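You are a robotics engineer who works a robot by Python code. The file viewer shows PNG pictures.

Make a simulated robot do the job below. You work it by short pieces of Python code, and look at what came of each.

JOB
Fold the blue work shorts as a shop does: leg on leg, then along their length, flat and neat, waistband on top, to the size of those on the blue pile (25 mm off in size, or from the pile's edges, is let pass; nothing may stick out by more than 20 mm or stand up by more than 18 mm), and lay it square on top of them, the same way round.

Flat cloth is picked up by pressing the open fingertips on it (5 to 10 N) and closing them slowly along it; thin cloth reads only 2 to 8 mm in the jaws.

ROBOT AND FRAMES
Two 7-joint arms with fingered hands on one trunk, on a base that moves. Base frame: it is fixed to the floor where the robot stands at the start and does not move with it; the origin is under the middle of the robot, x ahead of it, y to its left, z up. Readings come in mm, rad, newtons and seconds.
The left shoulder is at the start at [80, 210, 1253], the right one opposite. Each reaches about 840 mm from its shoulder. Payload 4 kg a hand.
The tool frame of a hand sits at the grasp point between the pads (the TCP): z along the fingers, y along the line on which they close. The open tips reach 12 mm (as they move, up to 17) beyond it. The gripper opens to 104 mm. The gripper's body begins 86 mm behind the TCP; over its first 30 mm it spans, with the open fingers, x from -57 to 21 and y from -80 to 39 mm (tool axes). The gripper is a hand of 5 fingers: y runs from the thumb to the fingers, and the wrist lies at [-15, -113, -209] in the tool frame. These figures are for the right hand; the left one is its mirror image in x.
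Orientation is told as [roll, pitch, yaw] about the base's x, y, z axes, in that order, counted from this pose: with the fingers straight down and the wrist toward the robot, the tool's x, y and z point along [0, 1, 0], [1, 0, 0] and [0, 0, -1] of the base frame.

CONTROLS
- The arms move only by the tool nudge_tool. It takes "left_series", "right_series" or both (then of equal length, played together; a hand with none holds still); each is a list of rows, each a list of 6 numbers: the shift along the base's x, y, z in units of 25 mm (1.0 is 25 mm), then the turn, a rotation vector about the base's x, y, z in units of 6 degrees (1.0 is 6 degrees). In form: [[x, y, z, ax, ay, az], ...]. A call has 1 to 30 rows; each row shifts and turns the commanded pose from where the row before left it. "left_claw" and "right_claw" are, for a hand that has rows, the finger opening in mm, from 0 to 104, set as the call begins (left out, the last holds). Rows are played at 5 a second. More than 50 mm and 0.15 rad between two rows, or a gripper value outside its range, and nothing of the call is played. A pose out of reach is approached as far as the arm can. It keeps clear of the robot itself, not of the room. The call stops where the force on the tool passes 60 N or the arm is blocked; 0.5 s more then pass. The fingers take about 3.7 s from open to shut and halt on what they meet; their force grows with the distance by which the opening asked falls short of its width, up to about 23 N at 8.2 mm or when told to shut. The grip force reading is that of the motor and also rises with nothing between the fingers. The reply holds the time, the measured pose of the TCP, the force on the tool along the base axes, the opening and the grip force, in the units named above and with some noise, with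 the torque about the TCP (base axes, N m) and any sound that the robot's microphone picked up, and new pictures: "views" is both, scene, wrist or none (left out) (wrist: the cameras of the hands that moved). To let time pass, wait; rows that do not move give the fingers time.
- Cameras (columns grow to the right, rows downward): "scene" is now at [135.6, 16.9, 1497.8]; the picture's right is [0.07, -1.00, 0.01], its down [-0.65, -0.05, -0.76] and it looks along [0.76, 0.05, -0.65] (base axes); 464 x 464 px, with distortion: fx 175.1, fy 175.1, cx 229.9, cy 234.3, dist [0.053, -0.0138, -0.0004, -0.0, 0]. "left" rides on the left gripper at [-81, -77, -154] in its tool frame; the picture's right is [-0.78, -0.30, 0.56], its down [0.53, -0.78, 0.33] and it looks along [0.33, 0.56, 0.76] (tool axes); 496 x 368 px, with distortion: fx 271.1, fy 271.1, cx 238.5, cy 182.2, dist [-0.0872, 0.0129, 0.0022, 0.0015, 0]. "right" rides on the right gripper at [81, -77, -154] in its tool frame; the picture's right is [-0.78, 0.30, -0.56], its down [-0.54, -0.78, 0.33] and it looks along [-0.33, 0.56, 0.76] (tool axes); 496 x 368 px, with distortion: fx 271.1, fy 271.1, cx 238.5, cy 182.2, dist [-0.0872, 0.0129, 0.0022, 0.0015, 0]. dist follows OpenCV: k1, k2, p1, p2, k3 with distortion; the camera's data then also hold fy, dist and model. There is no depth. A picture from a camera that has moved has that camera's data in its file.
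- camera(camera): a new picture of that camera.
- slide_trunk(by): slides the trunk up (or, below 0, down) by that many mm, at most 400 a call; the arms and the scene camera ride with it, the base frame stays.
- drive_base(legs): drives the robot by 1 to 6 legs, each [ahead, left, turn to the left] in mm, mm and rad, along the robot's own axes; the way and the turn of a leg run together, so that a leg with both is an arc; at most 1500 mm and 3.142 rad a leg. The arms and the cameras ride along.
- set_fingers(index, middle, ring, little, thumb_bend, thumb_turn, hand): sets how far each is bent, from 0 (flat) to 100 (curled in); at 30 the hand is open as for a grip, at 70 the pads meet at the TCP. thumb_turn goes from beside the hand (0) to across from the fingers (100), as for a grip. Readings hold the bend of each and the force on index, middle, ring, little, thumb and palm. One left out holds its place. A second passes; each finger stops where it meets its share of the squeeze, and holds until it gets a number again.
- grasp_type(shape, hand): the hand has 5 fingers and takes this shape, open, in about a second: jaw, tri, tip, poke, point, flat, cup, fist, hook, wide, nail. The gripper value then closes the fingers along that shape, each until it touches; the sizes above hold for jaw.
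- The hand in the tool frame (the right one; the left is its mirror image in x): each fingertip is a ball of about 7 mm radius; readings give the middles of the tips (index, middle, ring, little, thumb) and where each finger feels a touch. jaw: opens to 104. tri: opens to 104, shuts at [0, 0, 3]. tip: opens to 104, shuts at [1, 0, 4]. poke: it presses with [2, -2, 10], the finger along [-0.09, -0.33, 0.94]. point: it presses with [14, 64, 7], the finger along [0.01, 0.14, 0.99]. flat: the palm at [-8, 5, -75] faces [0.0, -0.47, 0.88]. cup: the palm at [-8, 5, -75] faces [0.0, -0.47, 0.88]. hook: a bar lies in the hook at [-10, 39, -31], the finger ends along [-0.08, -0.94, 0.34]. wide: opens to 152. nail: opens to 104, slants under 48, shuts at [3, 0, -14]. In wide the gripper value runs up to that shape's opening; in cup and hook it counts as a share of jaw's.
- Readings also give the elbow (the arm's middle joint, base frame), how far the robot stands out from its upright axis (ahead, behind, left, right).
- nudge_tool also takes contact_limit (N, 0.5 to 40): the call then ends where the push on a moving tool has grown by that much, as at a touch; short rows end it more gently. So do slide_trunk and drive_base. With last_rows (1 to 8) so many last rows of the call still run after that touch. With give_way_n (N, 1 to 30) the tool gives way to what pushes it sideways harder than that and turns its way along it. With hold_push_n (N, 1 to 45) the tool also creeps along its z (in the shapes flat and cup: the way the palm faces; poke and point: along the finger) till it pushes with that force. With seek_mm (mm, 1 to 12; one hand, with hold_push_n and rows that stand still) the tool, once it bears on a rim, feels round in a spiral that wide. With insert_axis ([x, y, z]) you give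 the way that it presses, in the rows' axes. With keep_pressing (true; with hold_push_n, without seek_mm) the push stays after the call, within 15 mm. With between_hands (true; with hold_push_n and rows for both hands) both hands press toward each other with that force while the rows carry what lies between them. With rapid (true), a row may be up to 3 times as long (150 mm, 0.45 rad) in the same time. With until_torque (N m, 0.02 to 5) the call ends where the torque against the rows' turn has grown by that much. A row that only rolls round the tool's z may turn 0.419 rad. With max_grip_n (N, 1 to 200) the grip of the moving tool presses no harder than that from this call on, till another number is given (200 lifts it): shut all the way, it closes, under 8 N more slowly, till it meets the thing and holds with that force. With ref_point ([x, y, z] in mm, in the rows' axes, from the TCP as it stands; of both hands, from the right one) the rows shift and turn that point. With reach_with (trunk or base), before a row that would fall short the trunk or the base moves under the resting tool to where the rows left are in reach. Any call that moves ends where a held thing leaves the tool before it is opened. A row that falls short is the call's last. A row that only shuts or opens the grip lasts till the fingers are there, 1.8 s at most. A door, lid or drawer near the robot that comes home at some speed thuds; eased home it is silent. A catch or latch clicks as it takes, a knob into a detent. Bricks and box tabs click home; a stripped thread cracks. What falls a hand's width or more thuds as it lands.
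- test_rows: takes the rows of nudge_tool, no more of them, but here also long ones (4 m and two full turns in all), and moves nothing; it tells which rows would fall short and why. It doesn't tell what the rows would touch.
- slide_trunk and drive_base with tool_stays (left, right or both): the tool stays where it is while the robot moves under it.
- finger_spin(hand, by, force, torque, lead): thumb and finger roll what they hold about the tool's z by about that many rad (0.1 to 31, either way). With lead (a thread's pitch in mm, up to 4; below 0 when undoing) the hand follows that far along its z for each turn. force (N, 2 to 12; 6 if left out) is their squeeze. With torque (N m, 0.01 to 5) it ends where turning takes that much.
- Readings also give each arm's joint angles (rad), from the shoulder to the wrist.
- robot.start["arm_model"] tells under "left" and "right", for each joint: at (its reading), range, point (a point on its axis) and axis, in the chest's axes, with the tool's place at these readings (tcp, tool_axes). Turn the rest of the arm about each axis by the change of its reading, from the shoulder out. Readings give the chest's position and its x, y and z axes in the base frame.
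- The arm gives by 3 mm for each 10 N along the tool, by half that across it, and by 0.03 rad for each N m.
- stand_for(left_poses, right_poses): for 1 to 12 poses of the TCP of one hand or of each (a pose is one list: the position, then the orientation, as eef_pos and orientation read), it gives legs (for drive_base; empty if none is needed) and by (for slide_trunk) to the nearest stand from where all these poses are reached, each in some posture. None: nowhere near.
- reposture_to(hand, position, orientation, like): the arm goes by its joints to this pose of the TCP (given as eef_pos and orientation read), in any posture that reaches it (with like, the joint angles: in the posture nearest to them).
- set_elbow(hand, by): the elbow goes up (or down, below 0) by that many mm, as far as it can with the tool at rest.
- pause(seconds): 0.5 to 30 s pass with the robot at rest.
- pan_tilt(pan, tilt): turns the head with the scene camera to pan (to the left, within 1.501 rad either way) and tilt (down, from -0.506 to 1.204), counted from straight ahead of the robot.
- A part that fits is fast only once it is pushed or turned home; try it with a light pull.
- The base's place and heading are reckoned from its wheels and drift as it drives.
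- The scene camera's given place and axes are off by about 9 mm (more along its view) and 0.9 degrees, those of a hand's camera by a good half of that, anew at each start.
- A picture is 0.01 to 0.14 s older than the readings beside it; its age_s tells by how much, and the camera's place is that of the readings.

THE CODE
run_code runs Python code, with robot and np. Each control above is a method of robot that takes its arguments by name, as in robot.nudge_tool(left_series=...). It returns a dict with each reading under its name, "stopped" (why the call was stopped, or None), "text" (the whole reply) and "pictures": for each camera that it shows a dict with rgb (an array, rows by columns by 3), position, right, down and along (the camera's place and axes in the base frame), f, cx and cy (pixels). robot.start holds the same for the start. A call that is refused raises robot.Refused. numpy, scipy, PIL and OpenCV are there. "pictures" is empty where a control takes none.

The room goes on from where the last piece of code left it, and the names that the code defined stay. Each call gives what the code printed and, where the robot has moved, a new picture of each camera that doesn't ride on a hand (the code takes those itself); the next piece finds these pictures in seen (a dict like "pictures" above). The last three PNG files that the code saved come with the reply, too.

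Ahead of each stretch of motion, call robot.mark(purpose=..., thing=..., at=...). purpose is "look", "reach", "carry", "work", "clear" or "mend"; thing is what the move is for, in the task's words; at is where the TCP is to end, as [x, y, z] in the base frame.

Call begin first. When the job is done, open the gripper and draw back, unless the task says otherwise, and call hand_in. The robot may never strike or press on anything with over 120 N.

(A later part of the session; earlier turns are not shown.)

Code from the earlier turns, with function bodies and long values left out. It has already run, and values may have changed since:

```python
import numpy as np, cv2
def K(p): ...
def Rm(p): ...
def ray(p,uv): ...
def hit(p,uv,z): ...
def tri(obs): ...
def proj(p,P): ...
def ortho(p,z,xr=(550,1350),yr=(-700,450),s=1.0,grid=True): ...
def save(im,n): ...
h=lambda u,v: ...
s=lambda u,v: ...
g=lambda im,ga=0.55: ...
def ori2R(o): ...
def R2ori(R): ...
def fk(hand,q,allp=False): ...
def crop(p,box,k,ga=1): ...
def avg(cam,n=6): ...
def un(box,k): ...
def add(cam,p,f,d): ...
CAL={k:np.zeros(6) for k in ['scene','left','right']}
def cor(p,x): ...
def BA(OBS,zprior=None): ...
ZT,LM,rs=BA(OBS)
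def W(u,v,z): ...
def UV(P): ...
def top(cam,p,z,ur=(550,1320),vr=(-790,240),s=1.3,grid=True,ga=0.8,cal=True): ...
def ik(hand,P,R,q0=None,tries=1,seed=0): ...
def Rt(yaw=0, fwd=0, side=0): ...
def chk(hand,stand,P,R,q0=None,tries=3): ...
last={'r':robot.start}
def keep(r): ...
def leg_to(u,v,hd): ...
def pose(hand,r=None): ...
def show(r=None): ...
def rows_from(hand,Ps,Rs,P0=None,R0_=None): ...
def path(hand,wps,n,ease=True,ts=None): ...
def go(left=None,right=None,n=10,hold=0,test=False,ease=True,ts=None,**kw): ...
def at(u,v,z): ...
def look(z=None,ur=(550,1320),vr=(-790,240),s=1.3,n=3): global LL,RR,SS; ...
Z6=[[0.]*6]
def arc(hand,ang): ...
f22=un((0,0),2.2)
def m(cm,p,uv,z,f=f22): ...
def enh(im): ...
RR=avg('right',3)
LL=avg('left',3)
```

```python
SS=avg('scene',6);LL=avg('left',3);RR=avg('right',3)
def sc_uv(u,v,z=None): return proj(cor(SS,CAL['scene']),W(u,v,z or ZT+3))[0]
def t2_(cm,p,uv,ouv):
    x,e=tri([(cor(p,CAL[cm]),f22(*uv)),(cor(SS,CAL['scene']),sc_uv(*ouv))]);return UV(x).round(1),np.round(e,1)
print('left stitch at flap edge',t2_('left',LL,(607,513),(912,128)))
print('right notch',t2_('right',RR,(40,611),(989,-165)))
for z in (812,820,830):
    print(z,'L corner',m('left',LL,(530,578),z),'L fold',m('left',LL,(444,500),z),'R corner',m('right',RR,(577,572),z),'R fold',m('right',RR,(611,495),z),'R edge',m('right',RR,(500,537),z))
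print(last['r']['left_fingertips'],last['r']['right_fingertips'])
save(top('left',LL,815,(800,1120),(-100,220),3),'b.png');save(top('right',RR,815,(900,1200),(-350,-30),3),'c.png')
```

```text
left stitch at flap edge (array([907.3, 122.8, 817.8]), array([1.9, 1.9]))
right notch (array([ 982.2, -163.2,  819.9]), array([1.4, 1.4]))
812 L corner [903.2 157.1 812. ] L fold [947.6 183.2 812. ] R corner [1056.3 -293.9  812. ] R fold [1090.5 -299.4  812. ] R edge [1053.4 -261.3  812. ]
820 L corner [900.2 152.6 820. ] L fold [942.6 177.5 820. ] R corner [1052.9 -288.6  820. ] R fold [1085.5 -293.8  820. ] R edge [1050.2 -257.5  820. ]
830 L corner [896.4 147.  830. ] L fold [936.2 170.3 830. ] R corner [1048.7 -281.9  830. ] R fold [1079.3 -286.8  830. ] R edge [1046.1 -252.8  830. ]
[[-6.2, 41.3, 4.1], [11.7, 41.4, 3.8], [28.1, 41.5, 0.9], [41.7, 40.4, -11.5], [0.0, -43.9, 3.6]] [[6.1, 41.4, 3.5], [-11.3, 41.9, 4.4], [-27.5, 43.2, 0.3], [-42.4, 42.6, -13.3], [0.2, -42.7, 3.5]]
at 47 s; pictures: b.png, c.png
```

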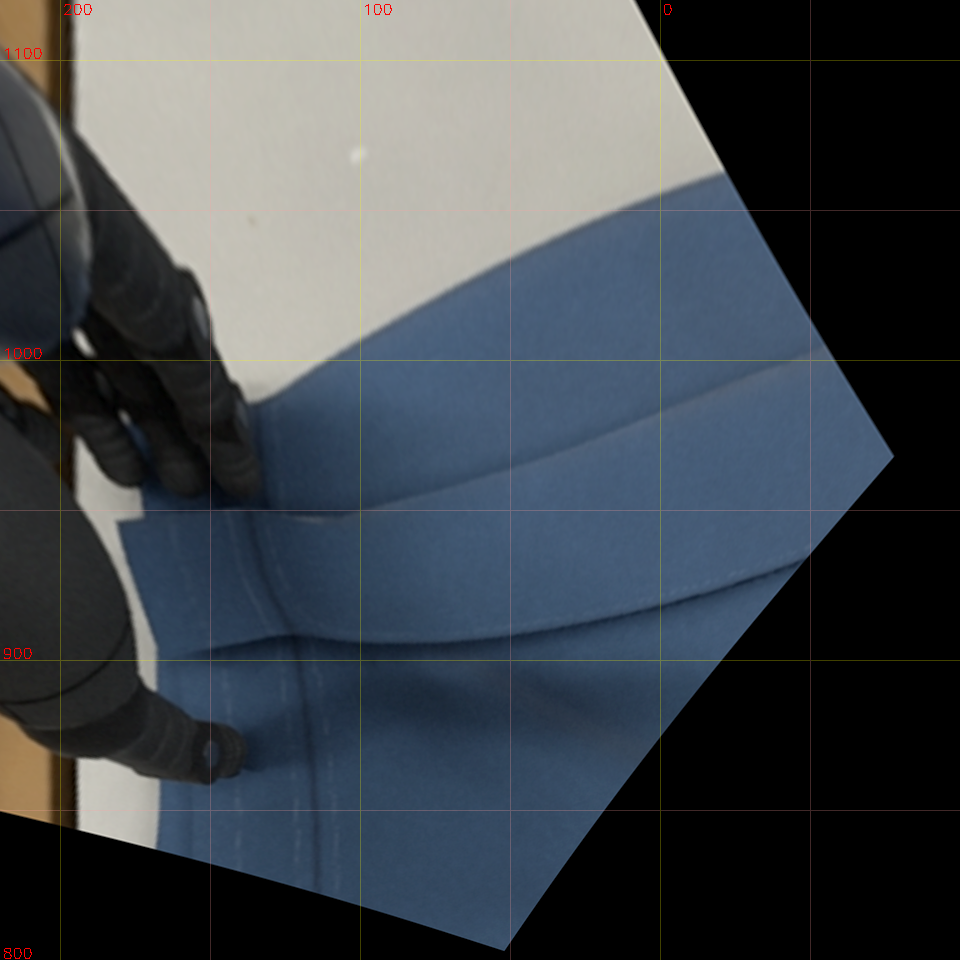

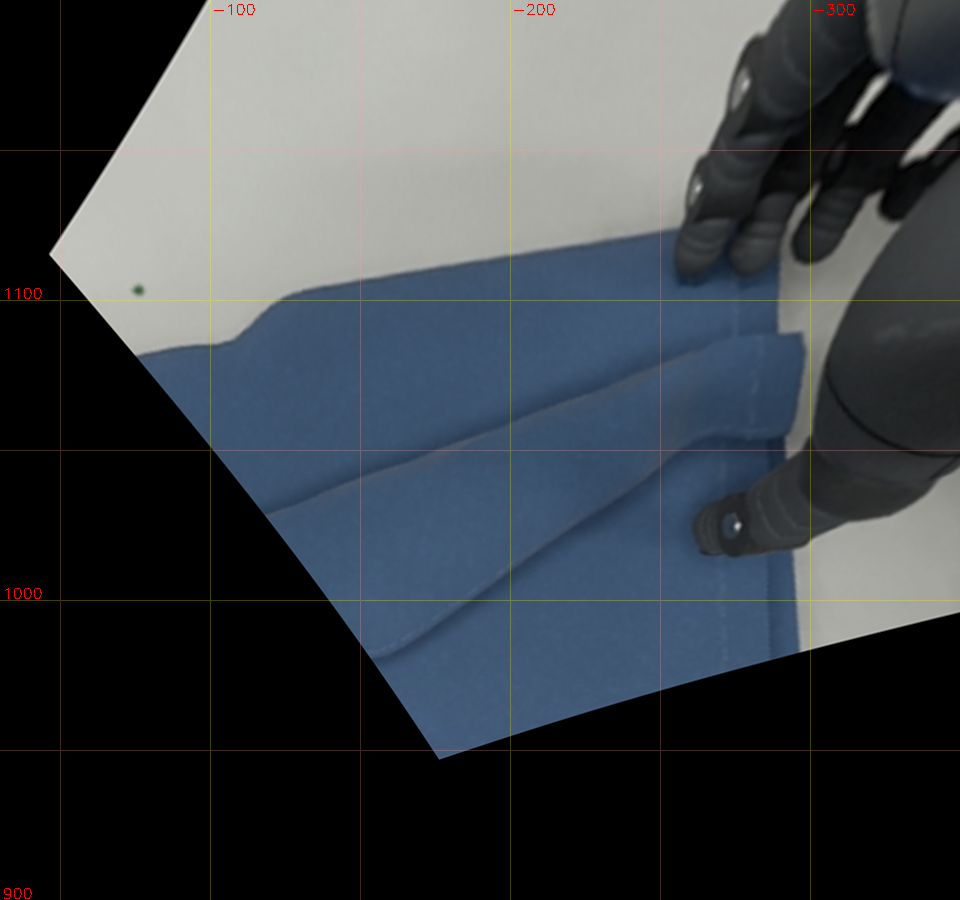

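```python
def tcp_for(tip,R,off): return np.array(tip,float)-R@np.array(off,float)
TB=(0,-43.3,3.5);R18=Rt(0,18)
A=dict(left=[(tcp_for((892,138,819),R18,TB),R18),(tcp_for((930,134,817),R18,TB),None),(tcp_for((992,126,817.5),R18,TB),None)],
       right=[(tcp_for((1038,-258,817),R18,TB),R18),(tcp_for((1072,-253,816),R18,TB),None),(tcp_for((1128,-243,817),R18,TB),None)],n=16,ts=np.array([0,.3,.55,1]))
go(**A,test=True)
robot.mark(purpose="work",thing="blue work shorts",at=at(*A['right'][-1][0]))
r=go(**A)
look(ur=(700,1250),vr=(-420,240),s=2)
```

```text
every row is in reach
left fingertips at the last pose, as now bent (base frame): [[1020.0, 355.0, 844.0], [1017.0, 371.0, 844.0], [1012.0, 388.0, 847.0], [1003.0, 400.0, 858.0], [939.0, 342.0, 818.0]]
right fingertips at the last pose, as now bent (base frame): [[1231.0, 38.0, 843.0], [1235.0, 21.0, 843.0], [1239.0, 5.0, 846.0], [1238.0, -10.0, 859.0], [1153.0, 14.0, 817.0]]
t 50.4 stopped None
left [1032.3  125.4  833.9] z [ 0.31 -0.   -0.95] y [0.95 0.   0.31] F [-0.4, -0.5, 0.9] gap 68.2 0.0 [0.1, 0.0, 0.0, 0.1, 0.0, 0.0] q [0.986, 0.543, -1.271, 1.351, 0.211, -0.604, 0.379] elb [565. 213. 994.]
right [1168.4 -242.5  833. ] z [ 0.31 -0.   -0.95] y [0.95 0.   0.31] F [-2.3, -1.0, 0.9] gap 70.6 0.0 [0.0, 0.0, 0.0, 0.1, 0.1, 0.0] q [-0.4, 0.867, 0.766, 0.604, -0.548, -0.389, -0.03] elb [ 697. -244. 1049.]
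base [ 420.2 -134.     0. ] 0.1 chest z 1253.7
at 50 s; pictures: scene, a.png, b.png, c.png
```

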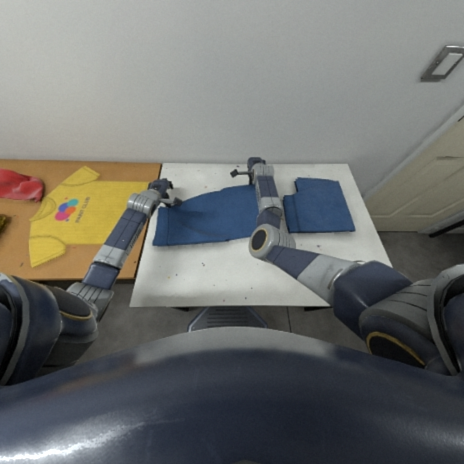

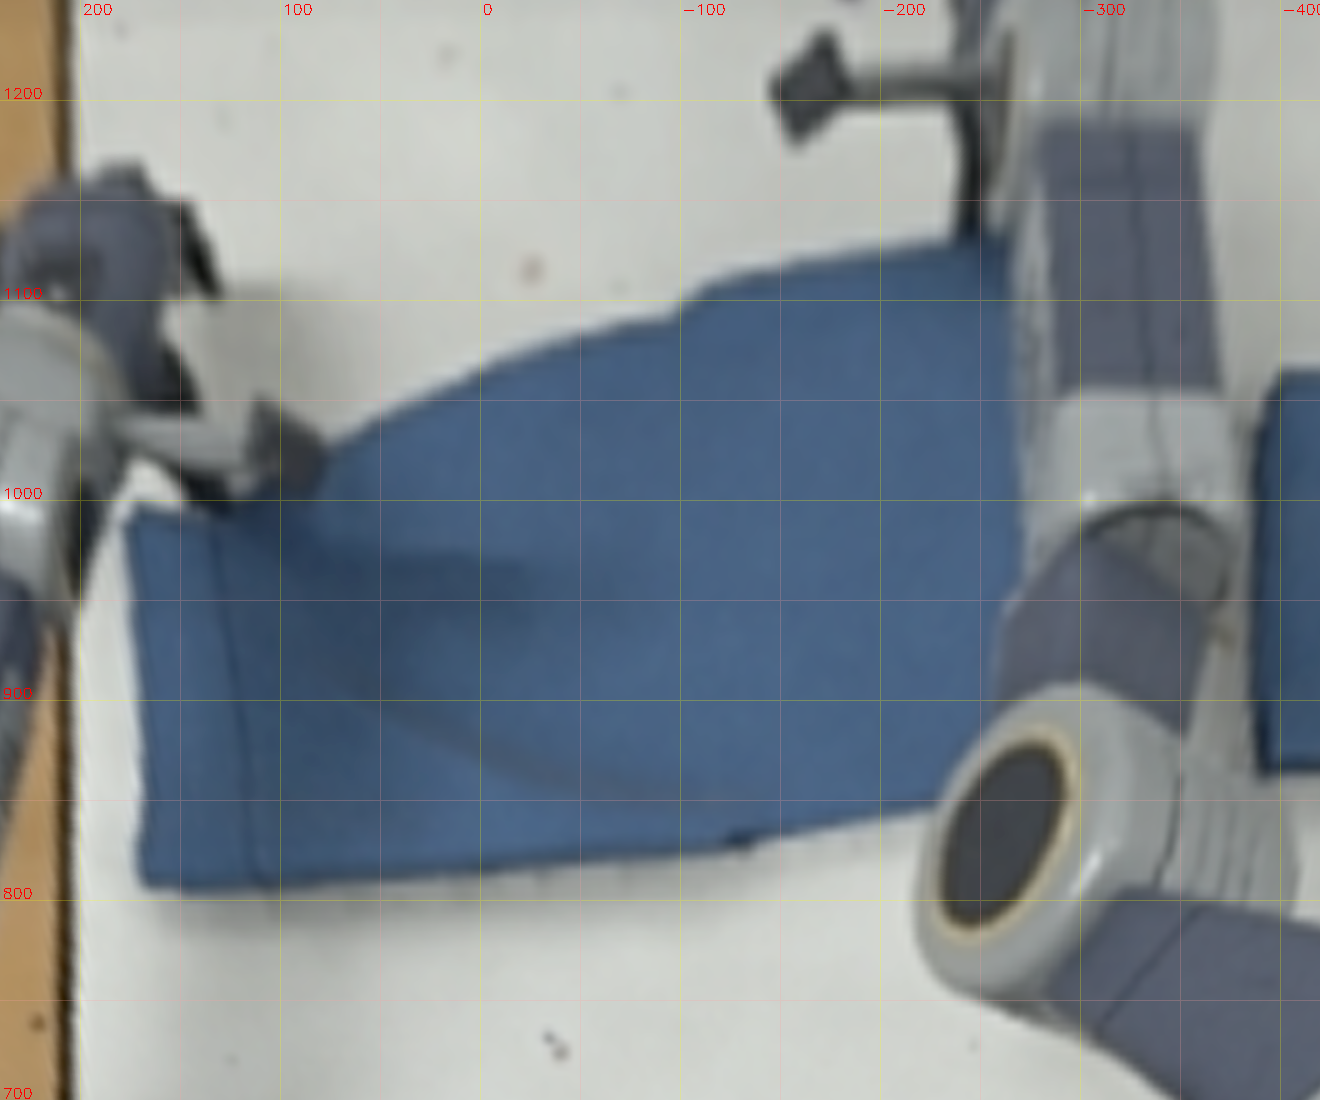

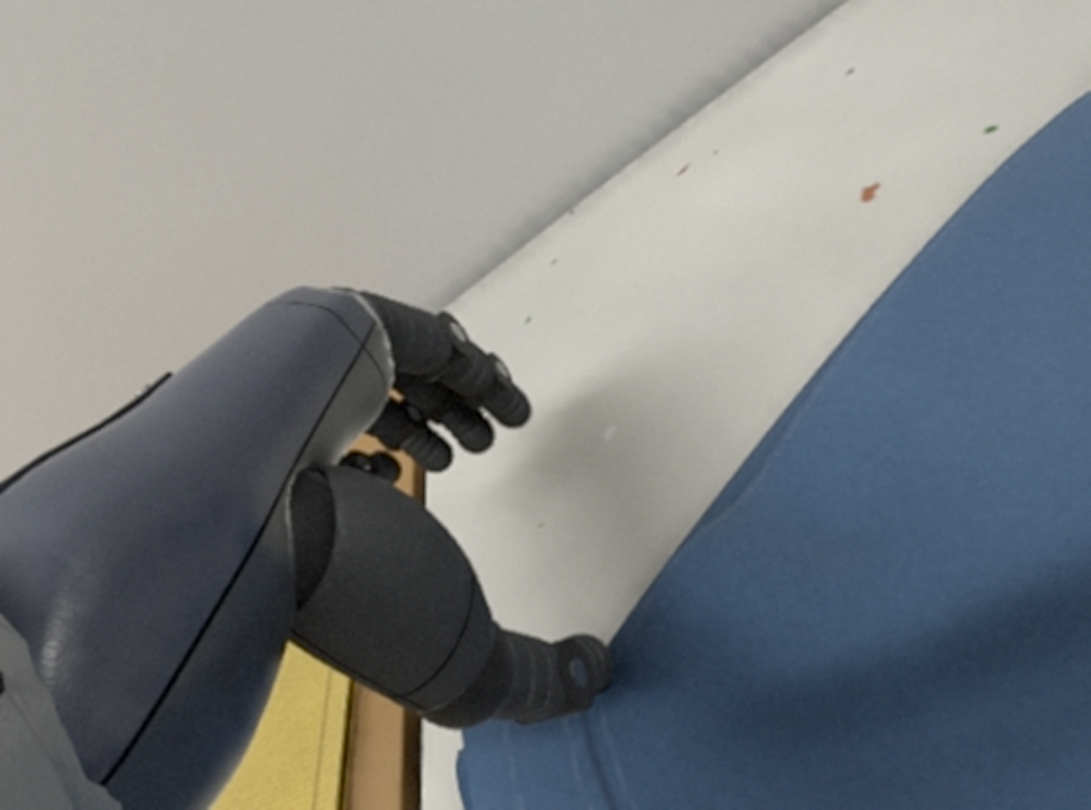

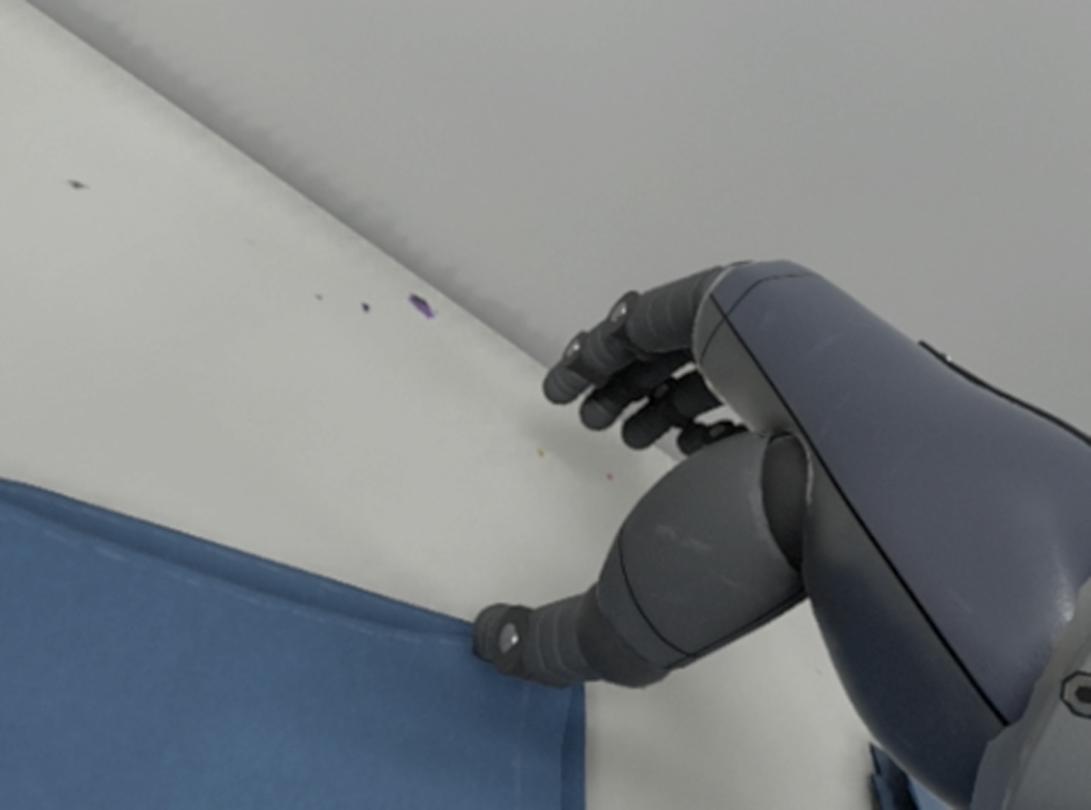

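```python
for st_ in [(420,-134,15,0)]:
    for z in (815,1080):
        print('pick',z,chk('left',st_,(855,-108,z),Rt(-86.5)),chk('right',st_,(1055,-96,z),Rt(93.5)),sep='\n  ')
for st_ in [(420,-480,15,0),(420,-480,15,-70)]:
    for sd in (0,15):
        print(st_,sd,chk('left',st_,(890,-640,848),Rt(-88,0,sd)),chk('right',st_,(1090,-633,848),Rt(92,0,sd)),sep='\n  ')
A=dict(left=[((1015,122,875),Rt(0,12)),((850,70,935),Rt(-20))],right=[((1160,-243,870),Rt(3,14)),((1090,-250,925),Rt(35,4))],n=12,ts=np.array([0,.25,1]))
go(**A,test=True)
robot.mark(purpose="reach",thing="blue work shorts",at=at(1055,-96,815))
r=go(**A,left_claw=60,right_claw=60)
look(ur=(700,1250),vr=(-420,240),s=2)
```

```text
pick
  815
  (np.float64(0.0), 482, array([ 0.19,  0.91, -1.5 ,  1.15,  1.49, -0.95, -1.  ]), array([ 654.,  217., 1072.]))
  (np.float64(0.001), 576, array([-0.07,  0.97,  0.62,  0.45,  0.14, -1.39, -1.69]), array([ 780., -221., 1071.]))
pick
  1080
  (np.float64(0.0), 425, array([ 0.16,  1.29, -1.1 ,  1.44,  1.58, -1.44, -0.58]), array([ 703.,  228., 1166.]))
  (np.float64(0.0), 531, array([-0.07,  1.23,  0.34,  0.84,  0.33, -1.95, -1.29]), array([ 817., -213., 1137.]))
(420, -480, 15, 0)
  0
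  (np.float64(0.0), 565, array([-0.53,  1.1 , -1.23,  0.57,  1.58, -0.91, -0.97]), array([ 710., -301., 1114.]))
  (np.float64(0.0), 592, array([ 0.36,  1.14,  0.59,  0.23,  0.07, -1.53, -1.92]), array([ 823., -670., 1112.]))
(420, -480, 15, 0)
  15
  (np.float64(0.0), 588, array([-0.76,  1.21, -1.19,  0.28,  1.41, -1.06, -0.88]), array([ 702., -367., 1143.]))
  (np.float64(0.053), 594, array([ 0.49,  1.09,  0.26,  0.18,  0.6 , -1.58, -2.  ]), array([ 810., -708., 1098.]))
(420, -480, 15, -70)
  0
  (np.float64(0.001), 544, array([-0.45,  1.18, -1.21,  0.74,  1.5 , -1.02, -0.8 ]), array([ 722., -284., 1065.]))
  (np.float64(0.0), 572, array([ 0.29,  1.14,  0.58,  0.49,  0.09, -1.75, -1.84]), array([ 824., -652., 1043.]))
(420, -480, 15, -70)
  15
  (np.float64(0.0), 571, array([-0.66,  1.29, -1.2 ,  0.5 ,  1.37, -1.19, -0.73]), array([ 720., -344., 1095.]))
  (np.float64(0.001), 591, array([ 0.44,  1.19,  0.62,  0.24,  0.26, -1.72, -1.94]), array([ 829., -693., 1058.]))
every row is in reach
left fingertips at the last pose, as now bent (base frame): [[855.0, 246.0, 932.0], [857.0, 263.0, 932.0], [859.0, 280.0, 936.0], [859.0, 294.0, 948.0], [771.0, 262.0, 932.0]]
right fingertips at the last pose, as now bent (base frame): [[1142.0, 33.0, 924.0], [1154.0, 22.0, 925.0], [1167.0, 11.0, 928.0], [1177.0, 2.0, 943.0], [1090.0, -33.0, 920.0]]
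t 53.3 stopped None
left [850.8  69.8 935.5] z [ 0. -0. -1.] y [ 0.94 -0.34  0.  ] F [0.2, 0.6, 0.5] gap 59.5 0.1 [0.0, 0.0, 0.0, 0.0, 0.0, 0.0] q [1.389, 0.642, -1.548, 2.066, 0.628, -1.326, 0.119] elb [ 511.  257. 1013.]
right [1090.1 -250.2  925.6] z [ 0.07  0.   -1.  ] y [0.82 0.57 0.06] F [-0.1, -0.8, 0.9] gap 59.5 0.1 [0.0, 0.1, 0.1, 0.0, 0.0, 0.0] q [-0.349, 0.895, 0.682, 1.026, -0.017, -1.264, -0.881] elb [ 706. -253. 1054.]
base [ 420.2 -134.     0. ] 0.1 chest z 1254.0
at 53 s; pictures: scene, a.png, b.png, c.png
```

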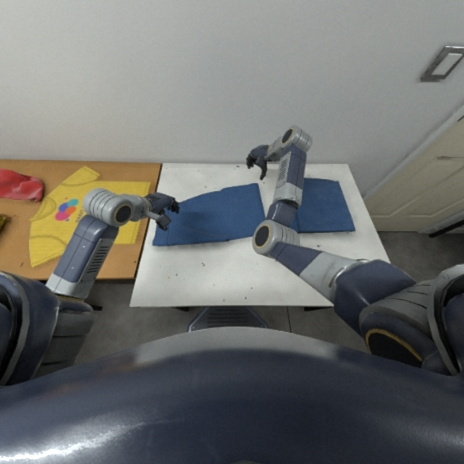

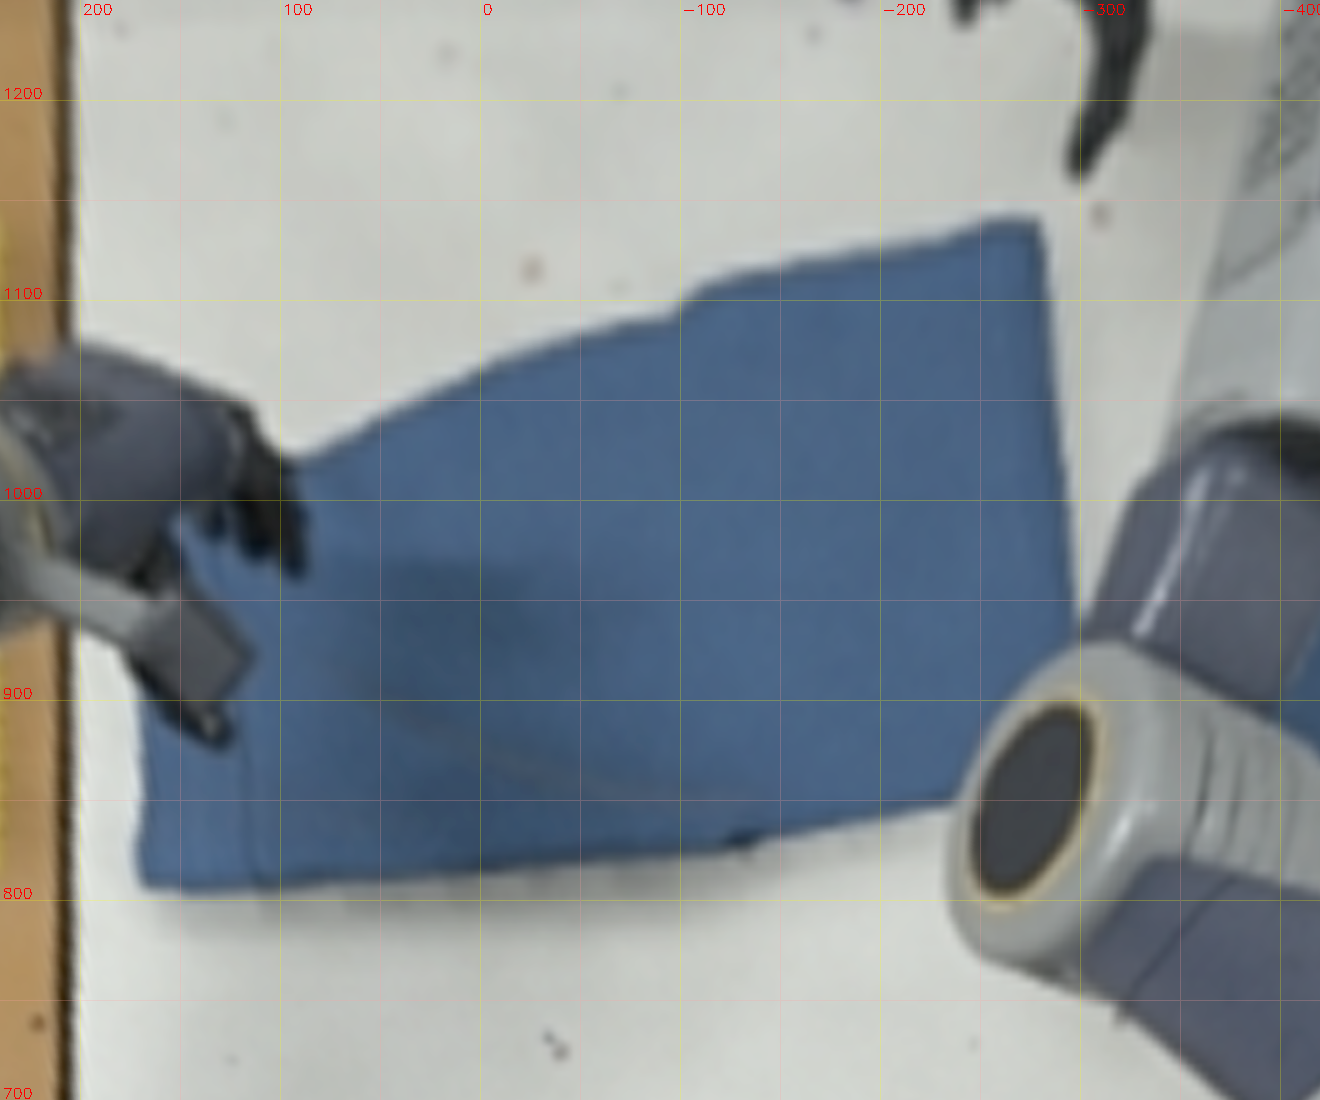

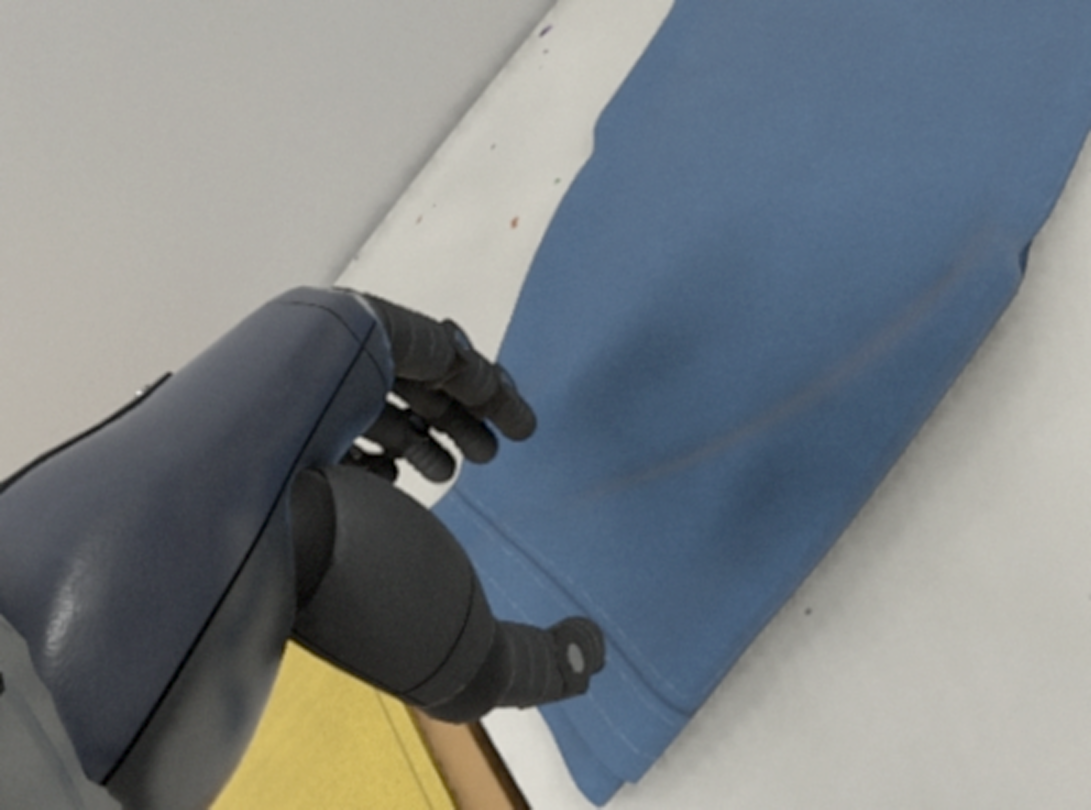

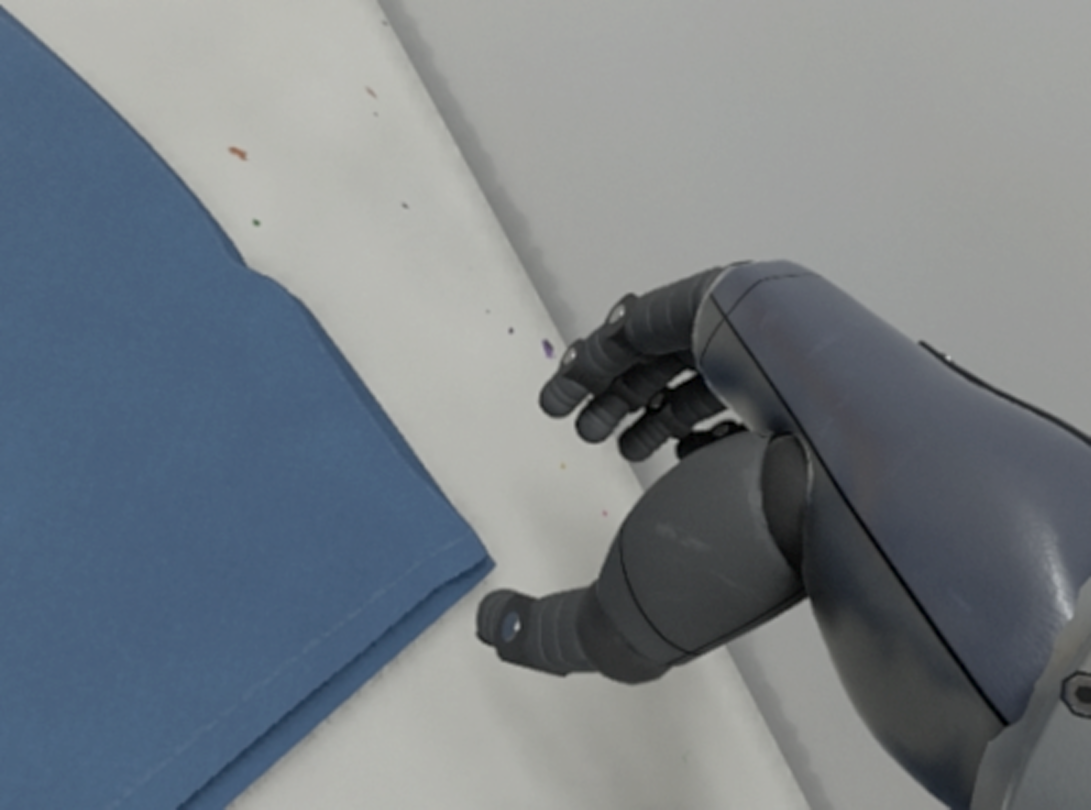

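```python
SS=avg('scene',8);LL=avg('left',4)
L5,S5,R5=LL,SS,RR
ims=[]
for z in (808,818,828,838):
    ims.append(np.vstack([enh(top('left',LL,z,(770,1000),(60,200),2.3,grid=True)),enh(top('scene',SS,z,(770,1000),(60,200),2.3,grid=True))]))
save(np.hstack(ims),'a.png')
save(top('left',LL,809,(760,1200),(-330,220),2.2),'b.png');save(top('right',RR,808,(900,1200),(-350,50),3),'c.png')
print(t2_('left',LL,(600,805),(807,170)),t2_('left',LL,(1022,262),(829,-122)))
```

```text
(array([800.9, 163. , 822.7]), array([0.9, 0.9])) (array([ 820.4, -122.6,  830.2]), array([1., 1.]))
at 53 s; pictures: a.png, b.png, c.png
```

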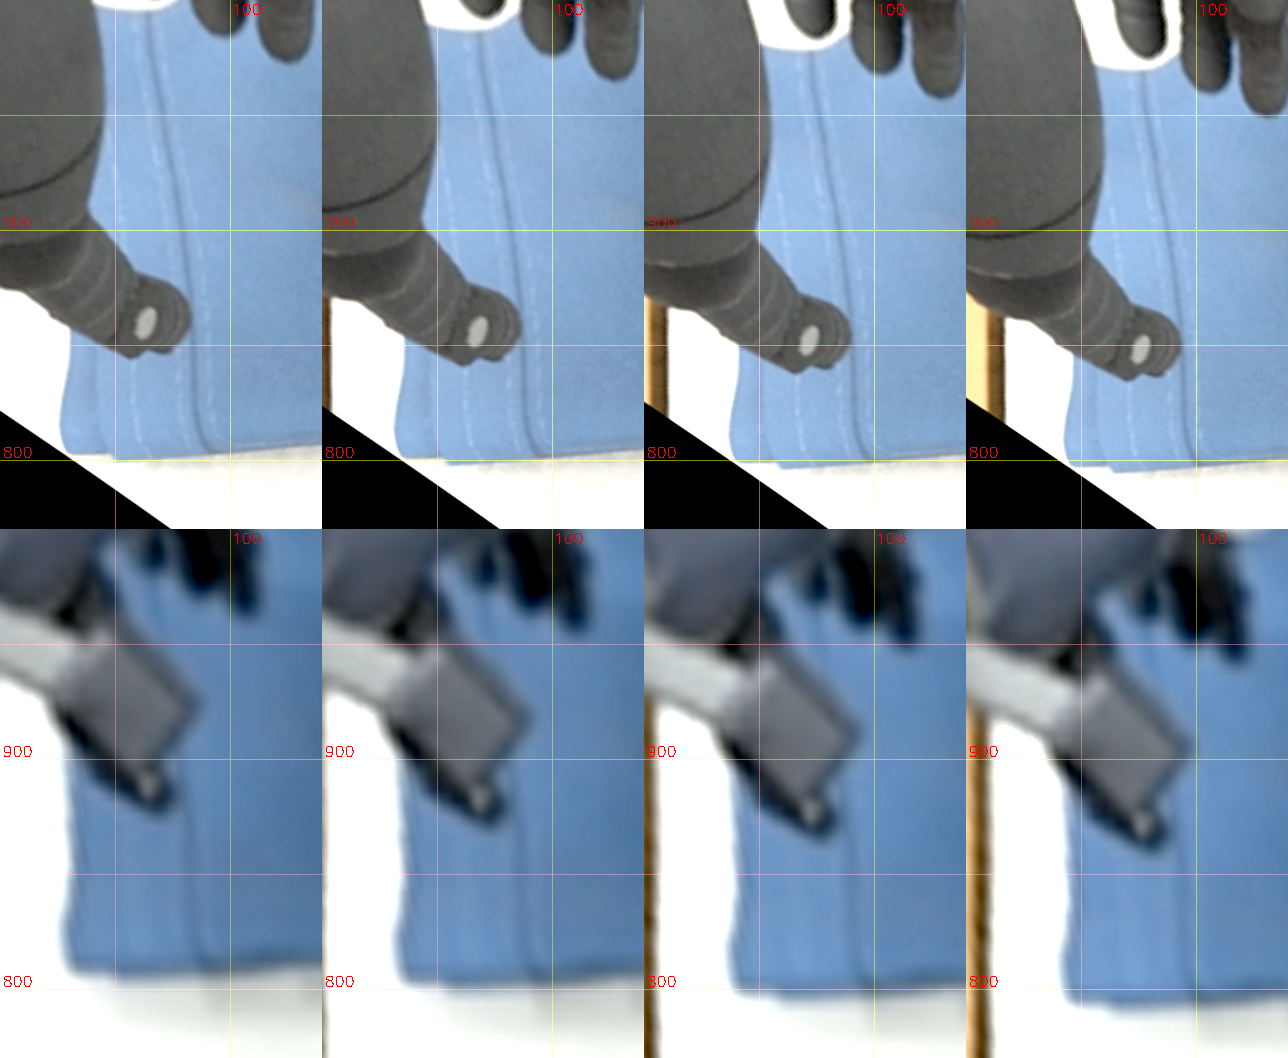

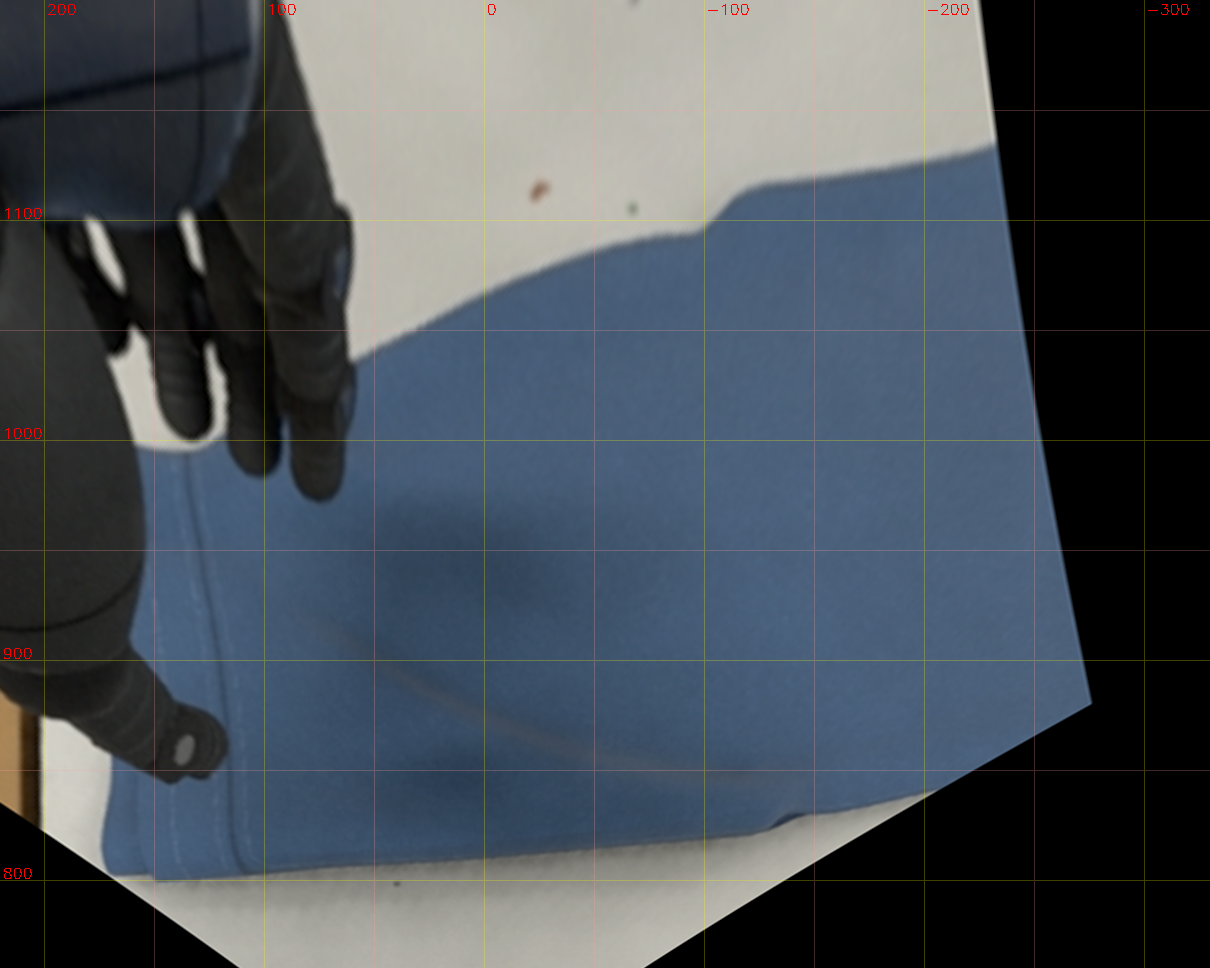

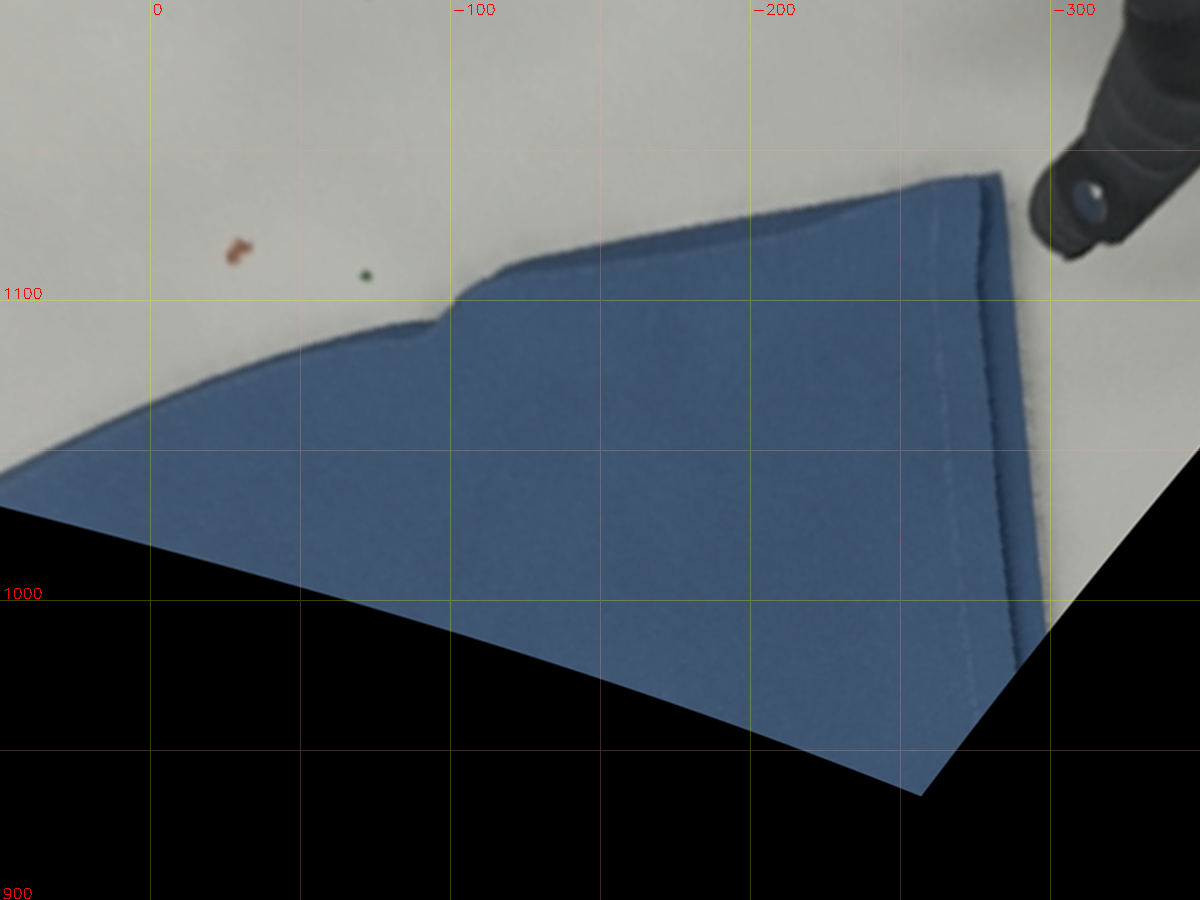

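```python
def prerot(P,deg,c=(420,-134)):
    a_=np.radians(-deg);d=np.array(P[:2],float)-c
    return np.r_[c+np.array([[np.cos(a_),-np.sin(a_)],[np.sin(a_),np.cos(a_)]])@d,P[2]]
PL=prerot((860,-60,905),15);PR=prerot((1050,-110,905),15);print(PL,PR)
A=dict(left=[(PL,Rt(-86-15))],right=[(PR,Rt(94-15))],n=16)
go(**A,test=True)
```

```text
[ 864.1599729 -176.4018687  905.       ] [1034.74492764 -273.87377858  905.        ]
every row is in reach
left fingertips at the last pose, as now bent (base frame): [[877.0, -17.0, 901.0], [894.0, -17.0, 901.0], [911.0, -17.0, 905.0], [926.0, -19.0, 917.0], [880.0, 58.0, 902.0]]
right fingertips at the last pose, as now bent (base frame): [[1062.0, -2.0, 901.0], [1079.0, 0.0, 901.0], [1096.0, 1.0, 904.0], [1111.0, 4.0, 917.0], [1070.0, -75.0, 902.0]]
at 53 s; pictures: scene
```

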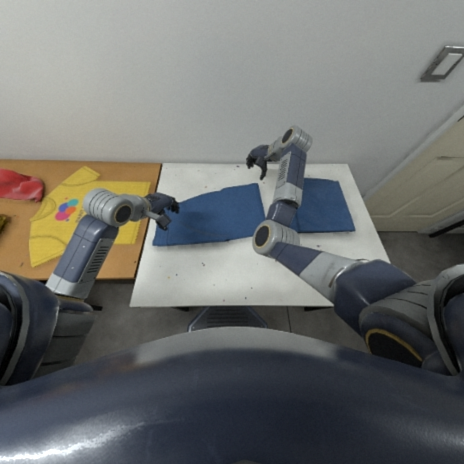

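```python
robot.mark(purpose="reach",thing="blue work shorts",at=at(1052,-100,880))
r=keep(robot.drive_base(legs=[leg_to(420,-134,15)],tool_stays='left'));show()
A=dict(left=[((862,-100,885),Rt(-86))],right=[((1052,-95,880),Rt(94))],n=14)
go(**A,test=True)
look(ur=(700,1250),vr=(-420,240),s=2)
```

```text
t 56.0 stopped None
left [850.7  69.  935.6] z [ 0.  0. -1.] y [ 0.94 -0.34  0.  ] F [-0.2, 0.8, 0.8] gap 59.5 0.0 [0.0, 0.0, 0.0, 0.0, 0.1, 0.0] q [0.836, 0.745, -1.382, 1.876, 0.656, -1.281, 0.195] elb [ 516.  277. 1030.]
right [1097.9  -76.2  925.7] z [ 0.07  0.02 -1.  ] y [0.65 0.76 0.06] F [0.2, -0.5, 1.0] gap 59.5 0.1 [0.0, 0.0, 0.0, 0.0, 0.0, 0.1] q [-0.351, 0.895, 0.682, 1.03, -0.019, -1.267, -0.88] elb [ 728. -176. 1053.]
base [ 416.4 -132.7    0. ] 15.0 chest z 1253.0
every row is in reach
left fingertips at the last pose, as now bent (base frame): [[868.0, 57.0, 881.0], [884.0, 62.0, 881.0], [901.0, 66.0, 885.0], [916.0, 68.0, 897.0], [852.0, 130.0, 882.0]]
right fingertips at the last pose, as now bent (base frame): [[1030.0, 174.0, 876.0], [1046.0, 180.0, 876.0], [1062.0, 185.0, 879.0], [1076.0, 192.0, 892.0], [1057.0, 105.0, 877.0]]
at 56 s; pictures: scene, a.png, b.png, c.png
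```

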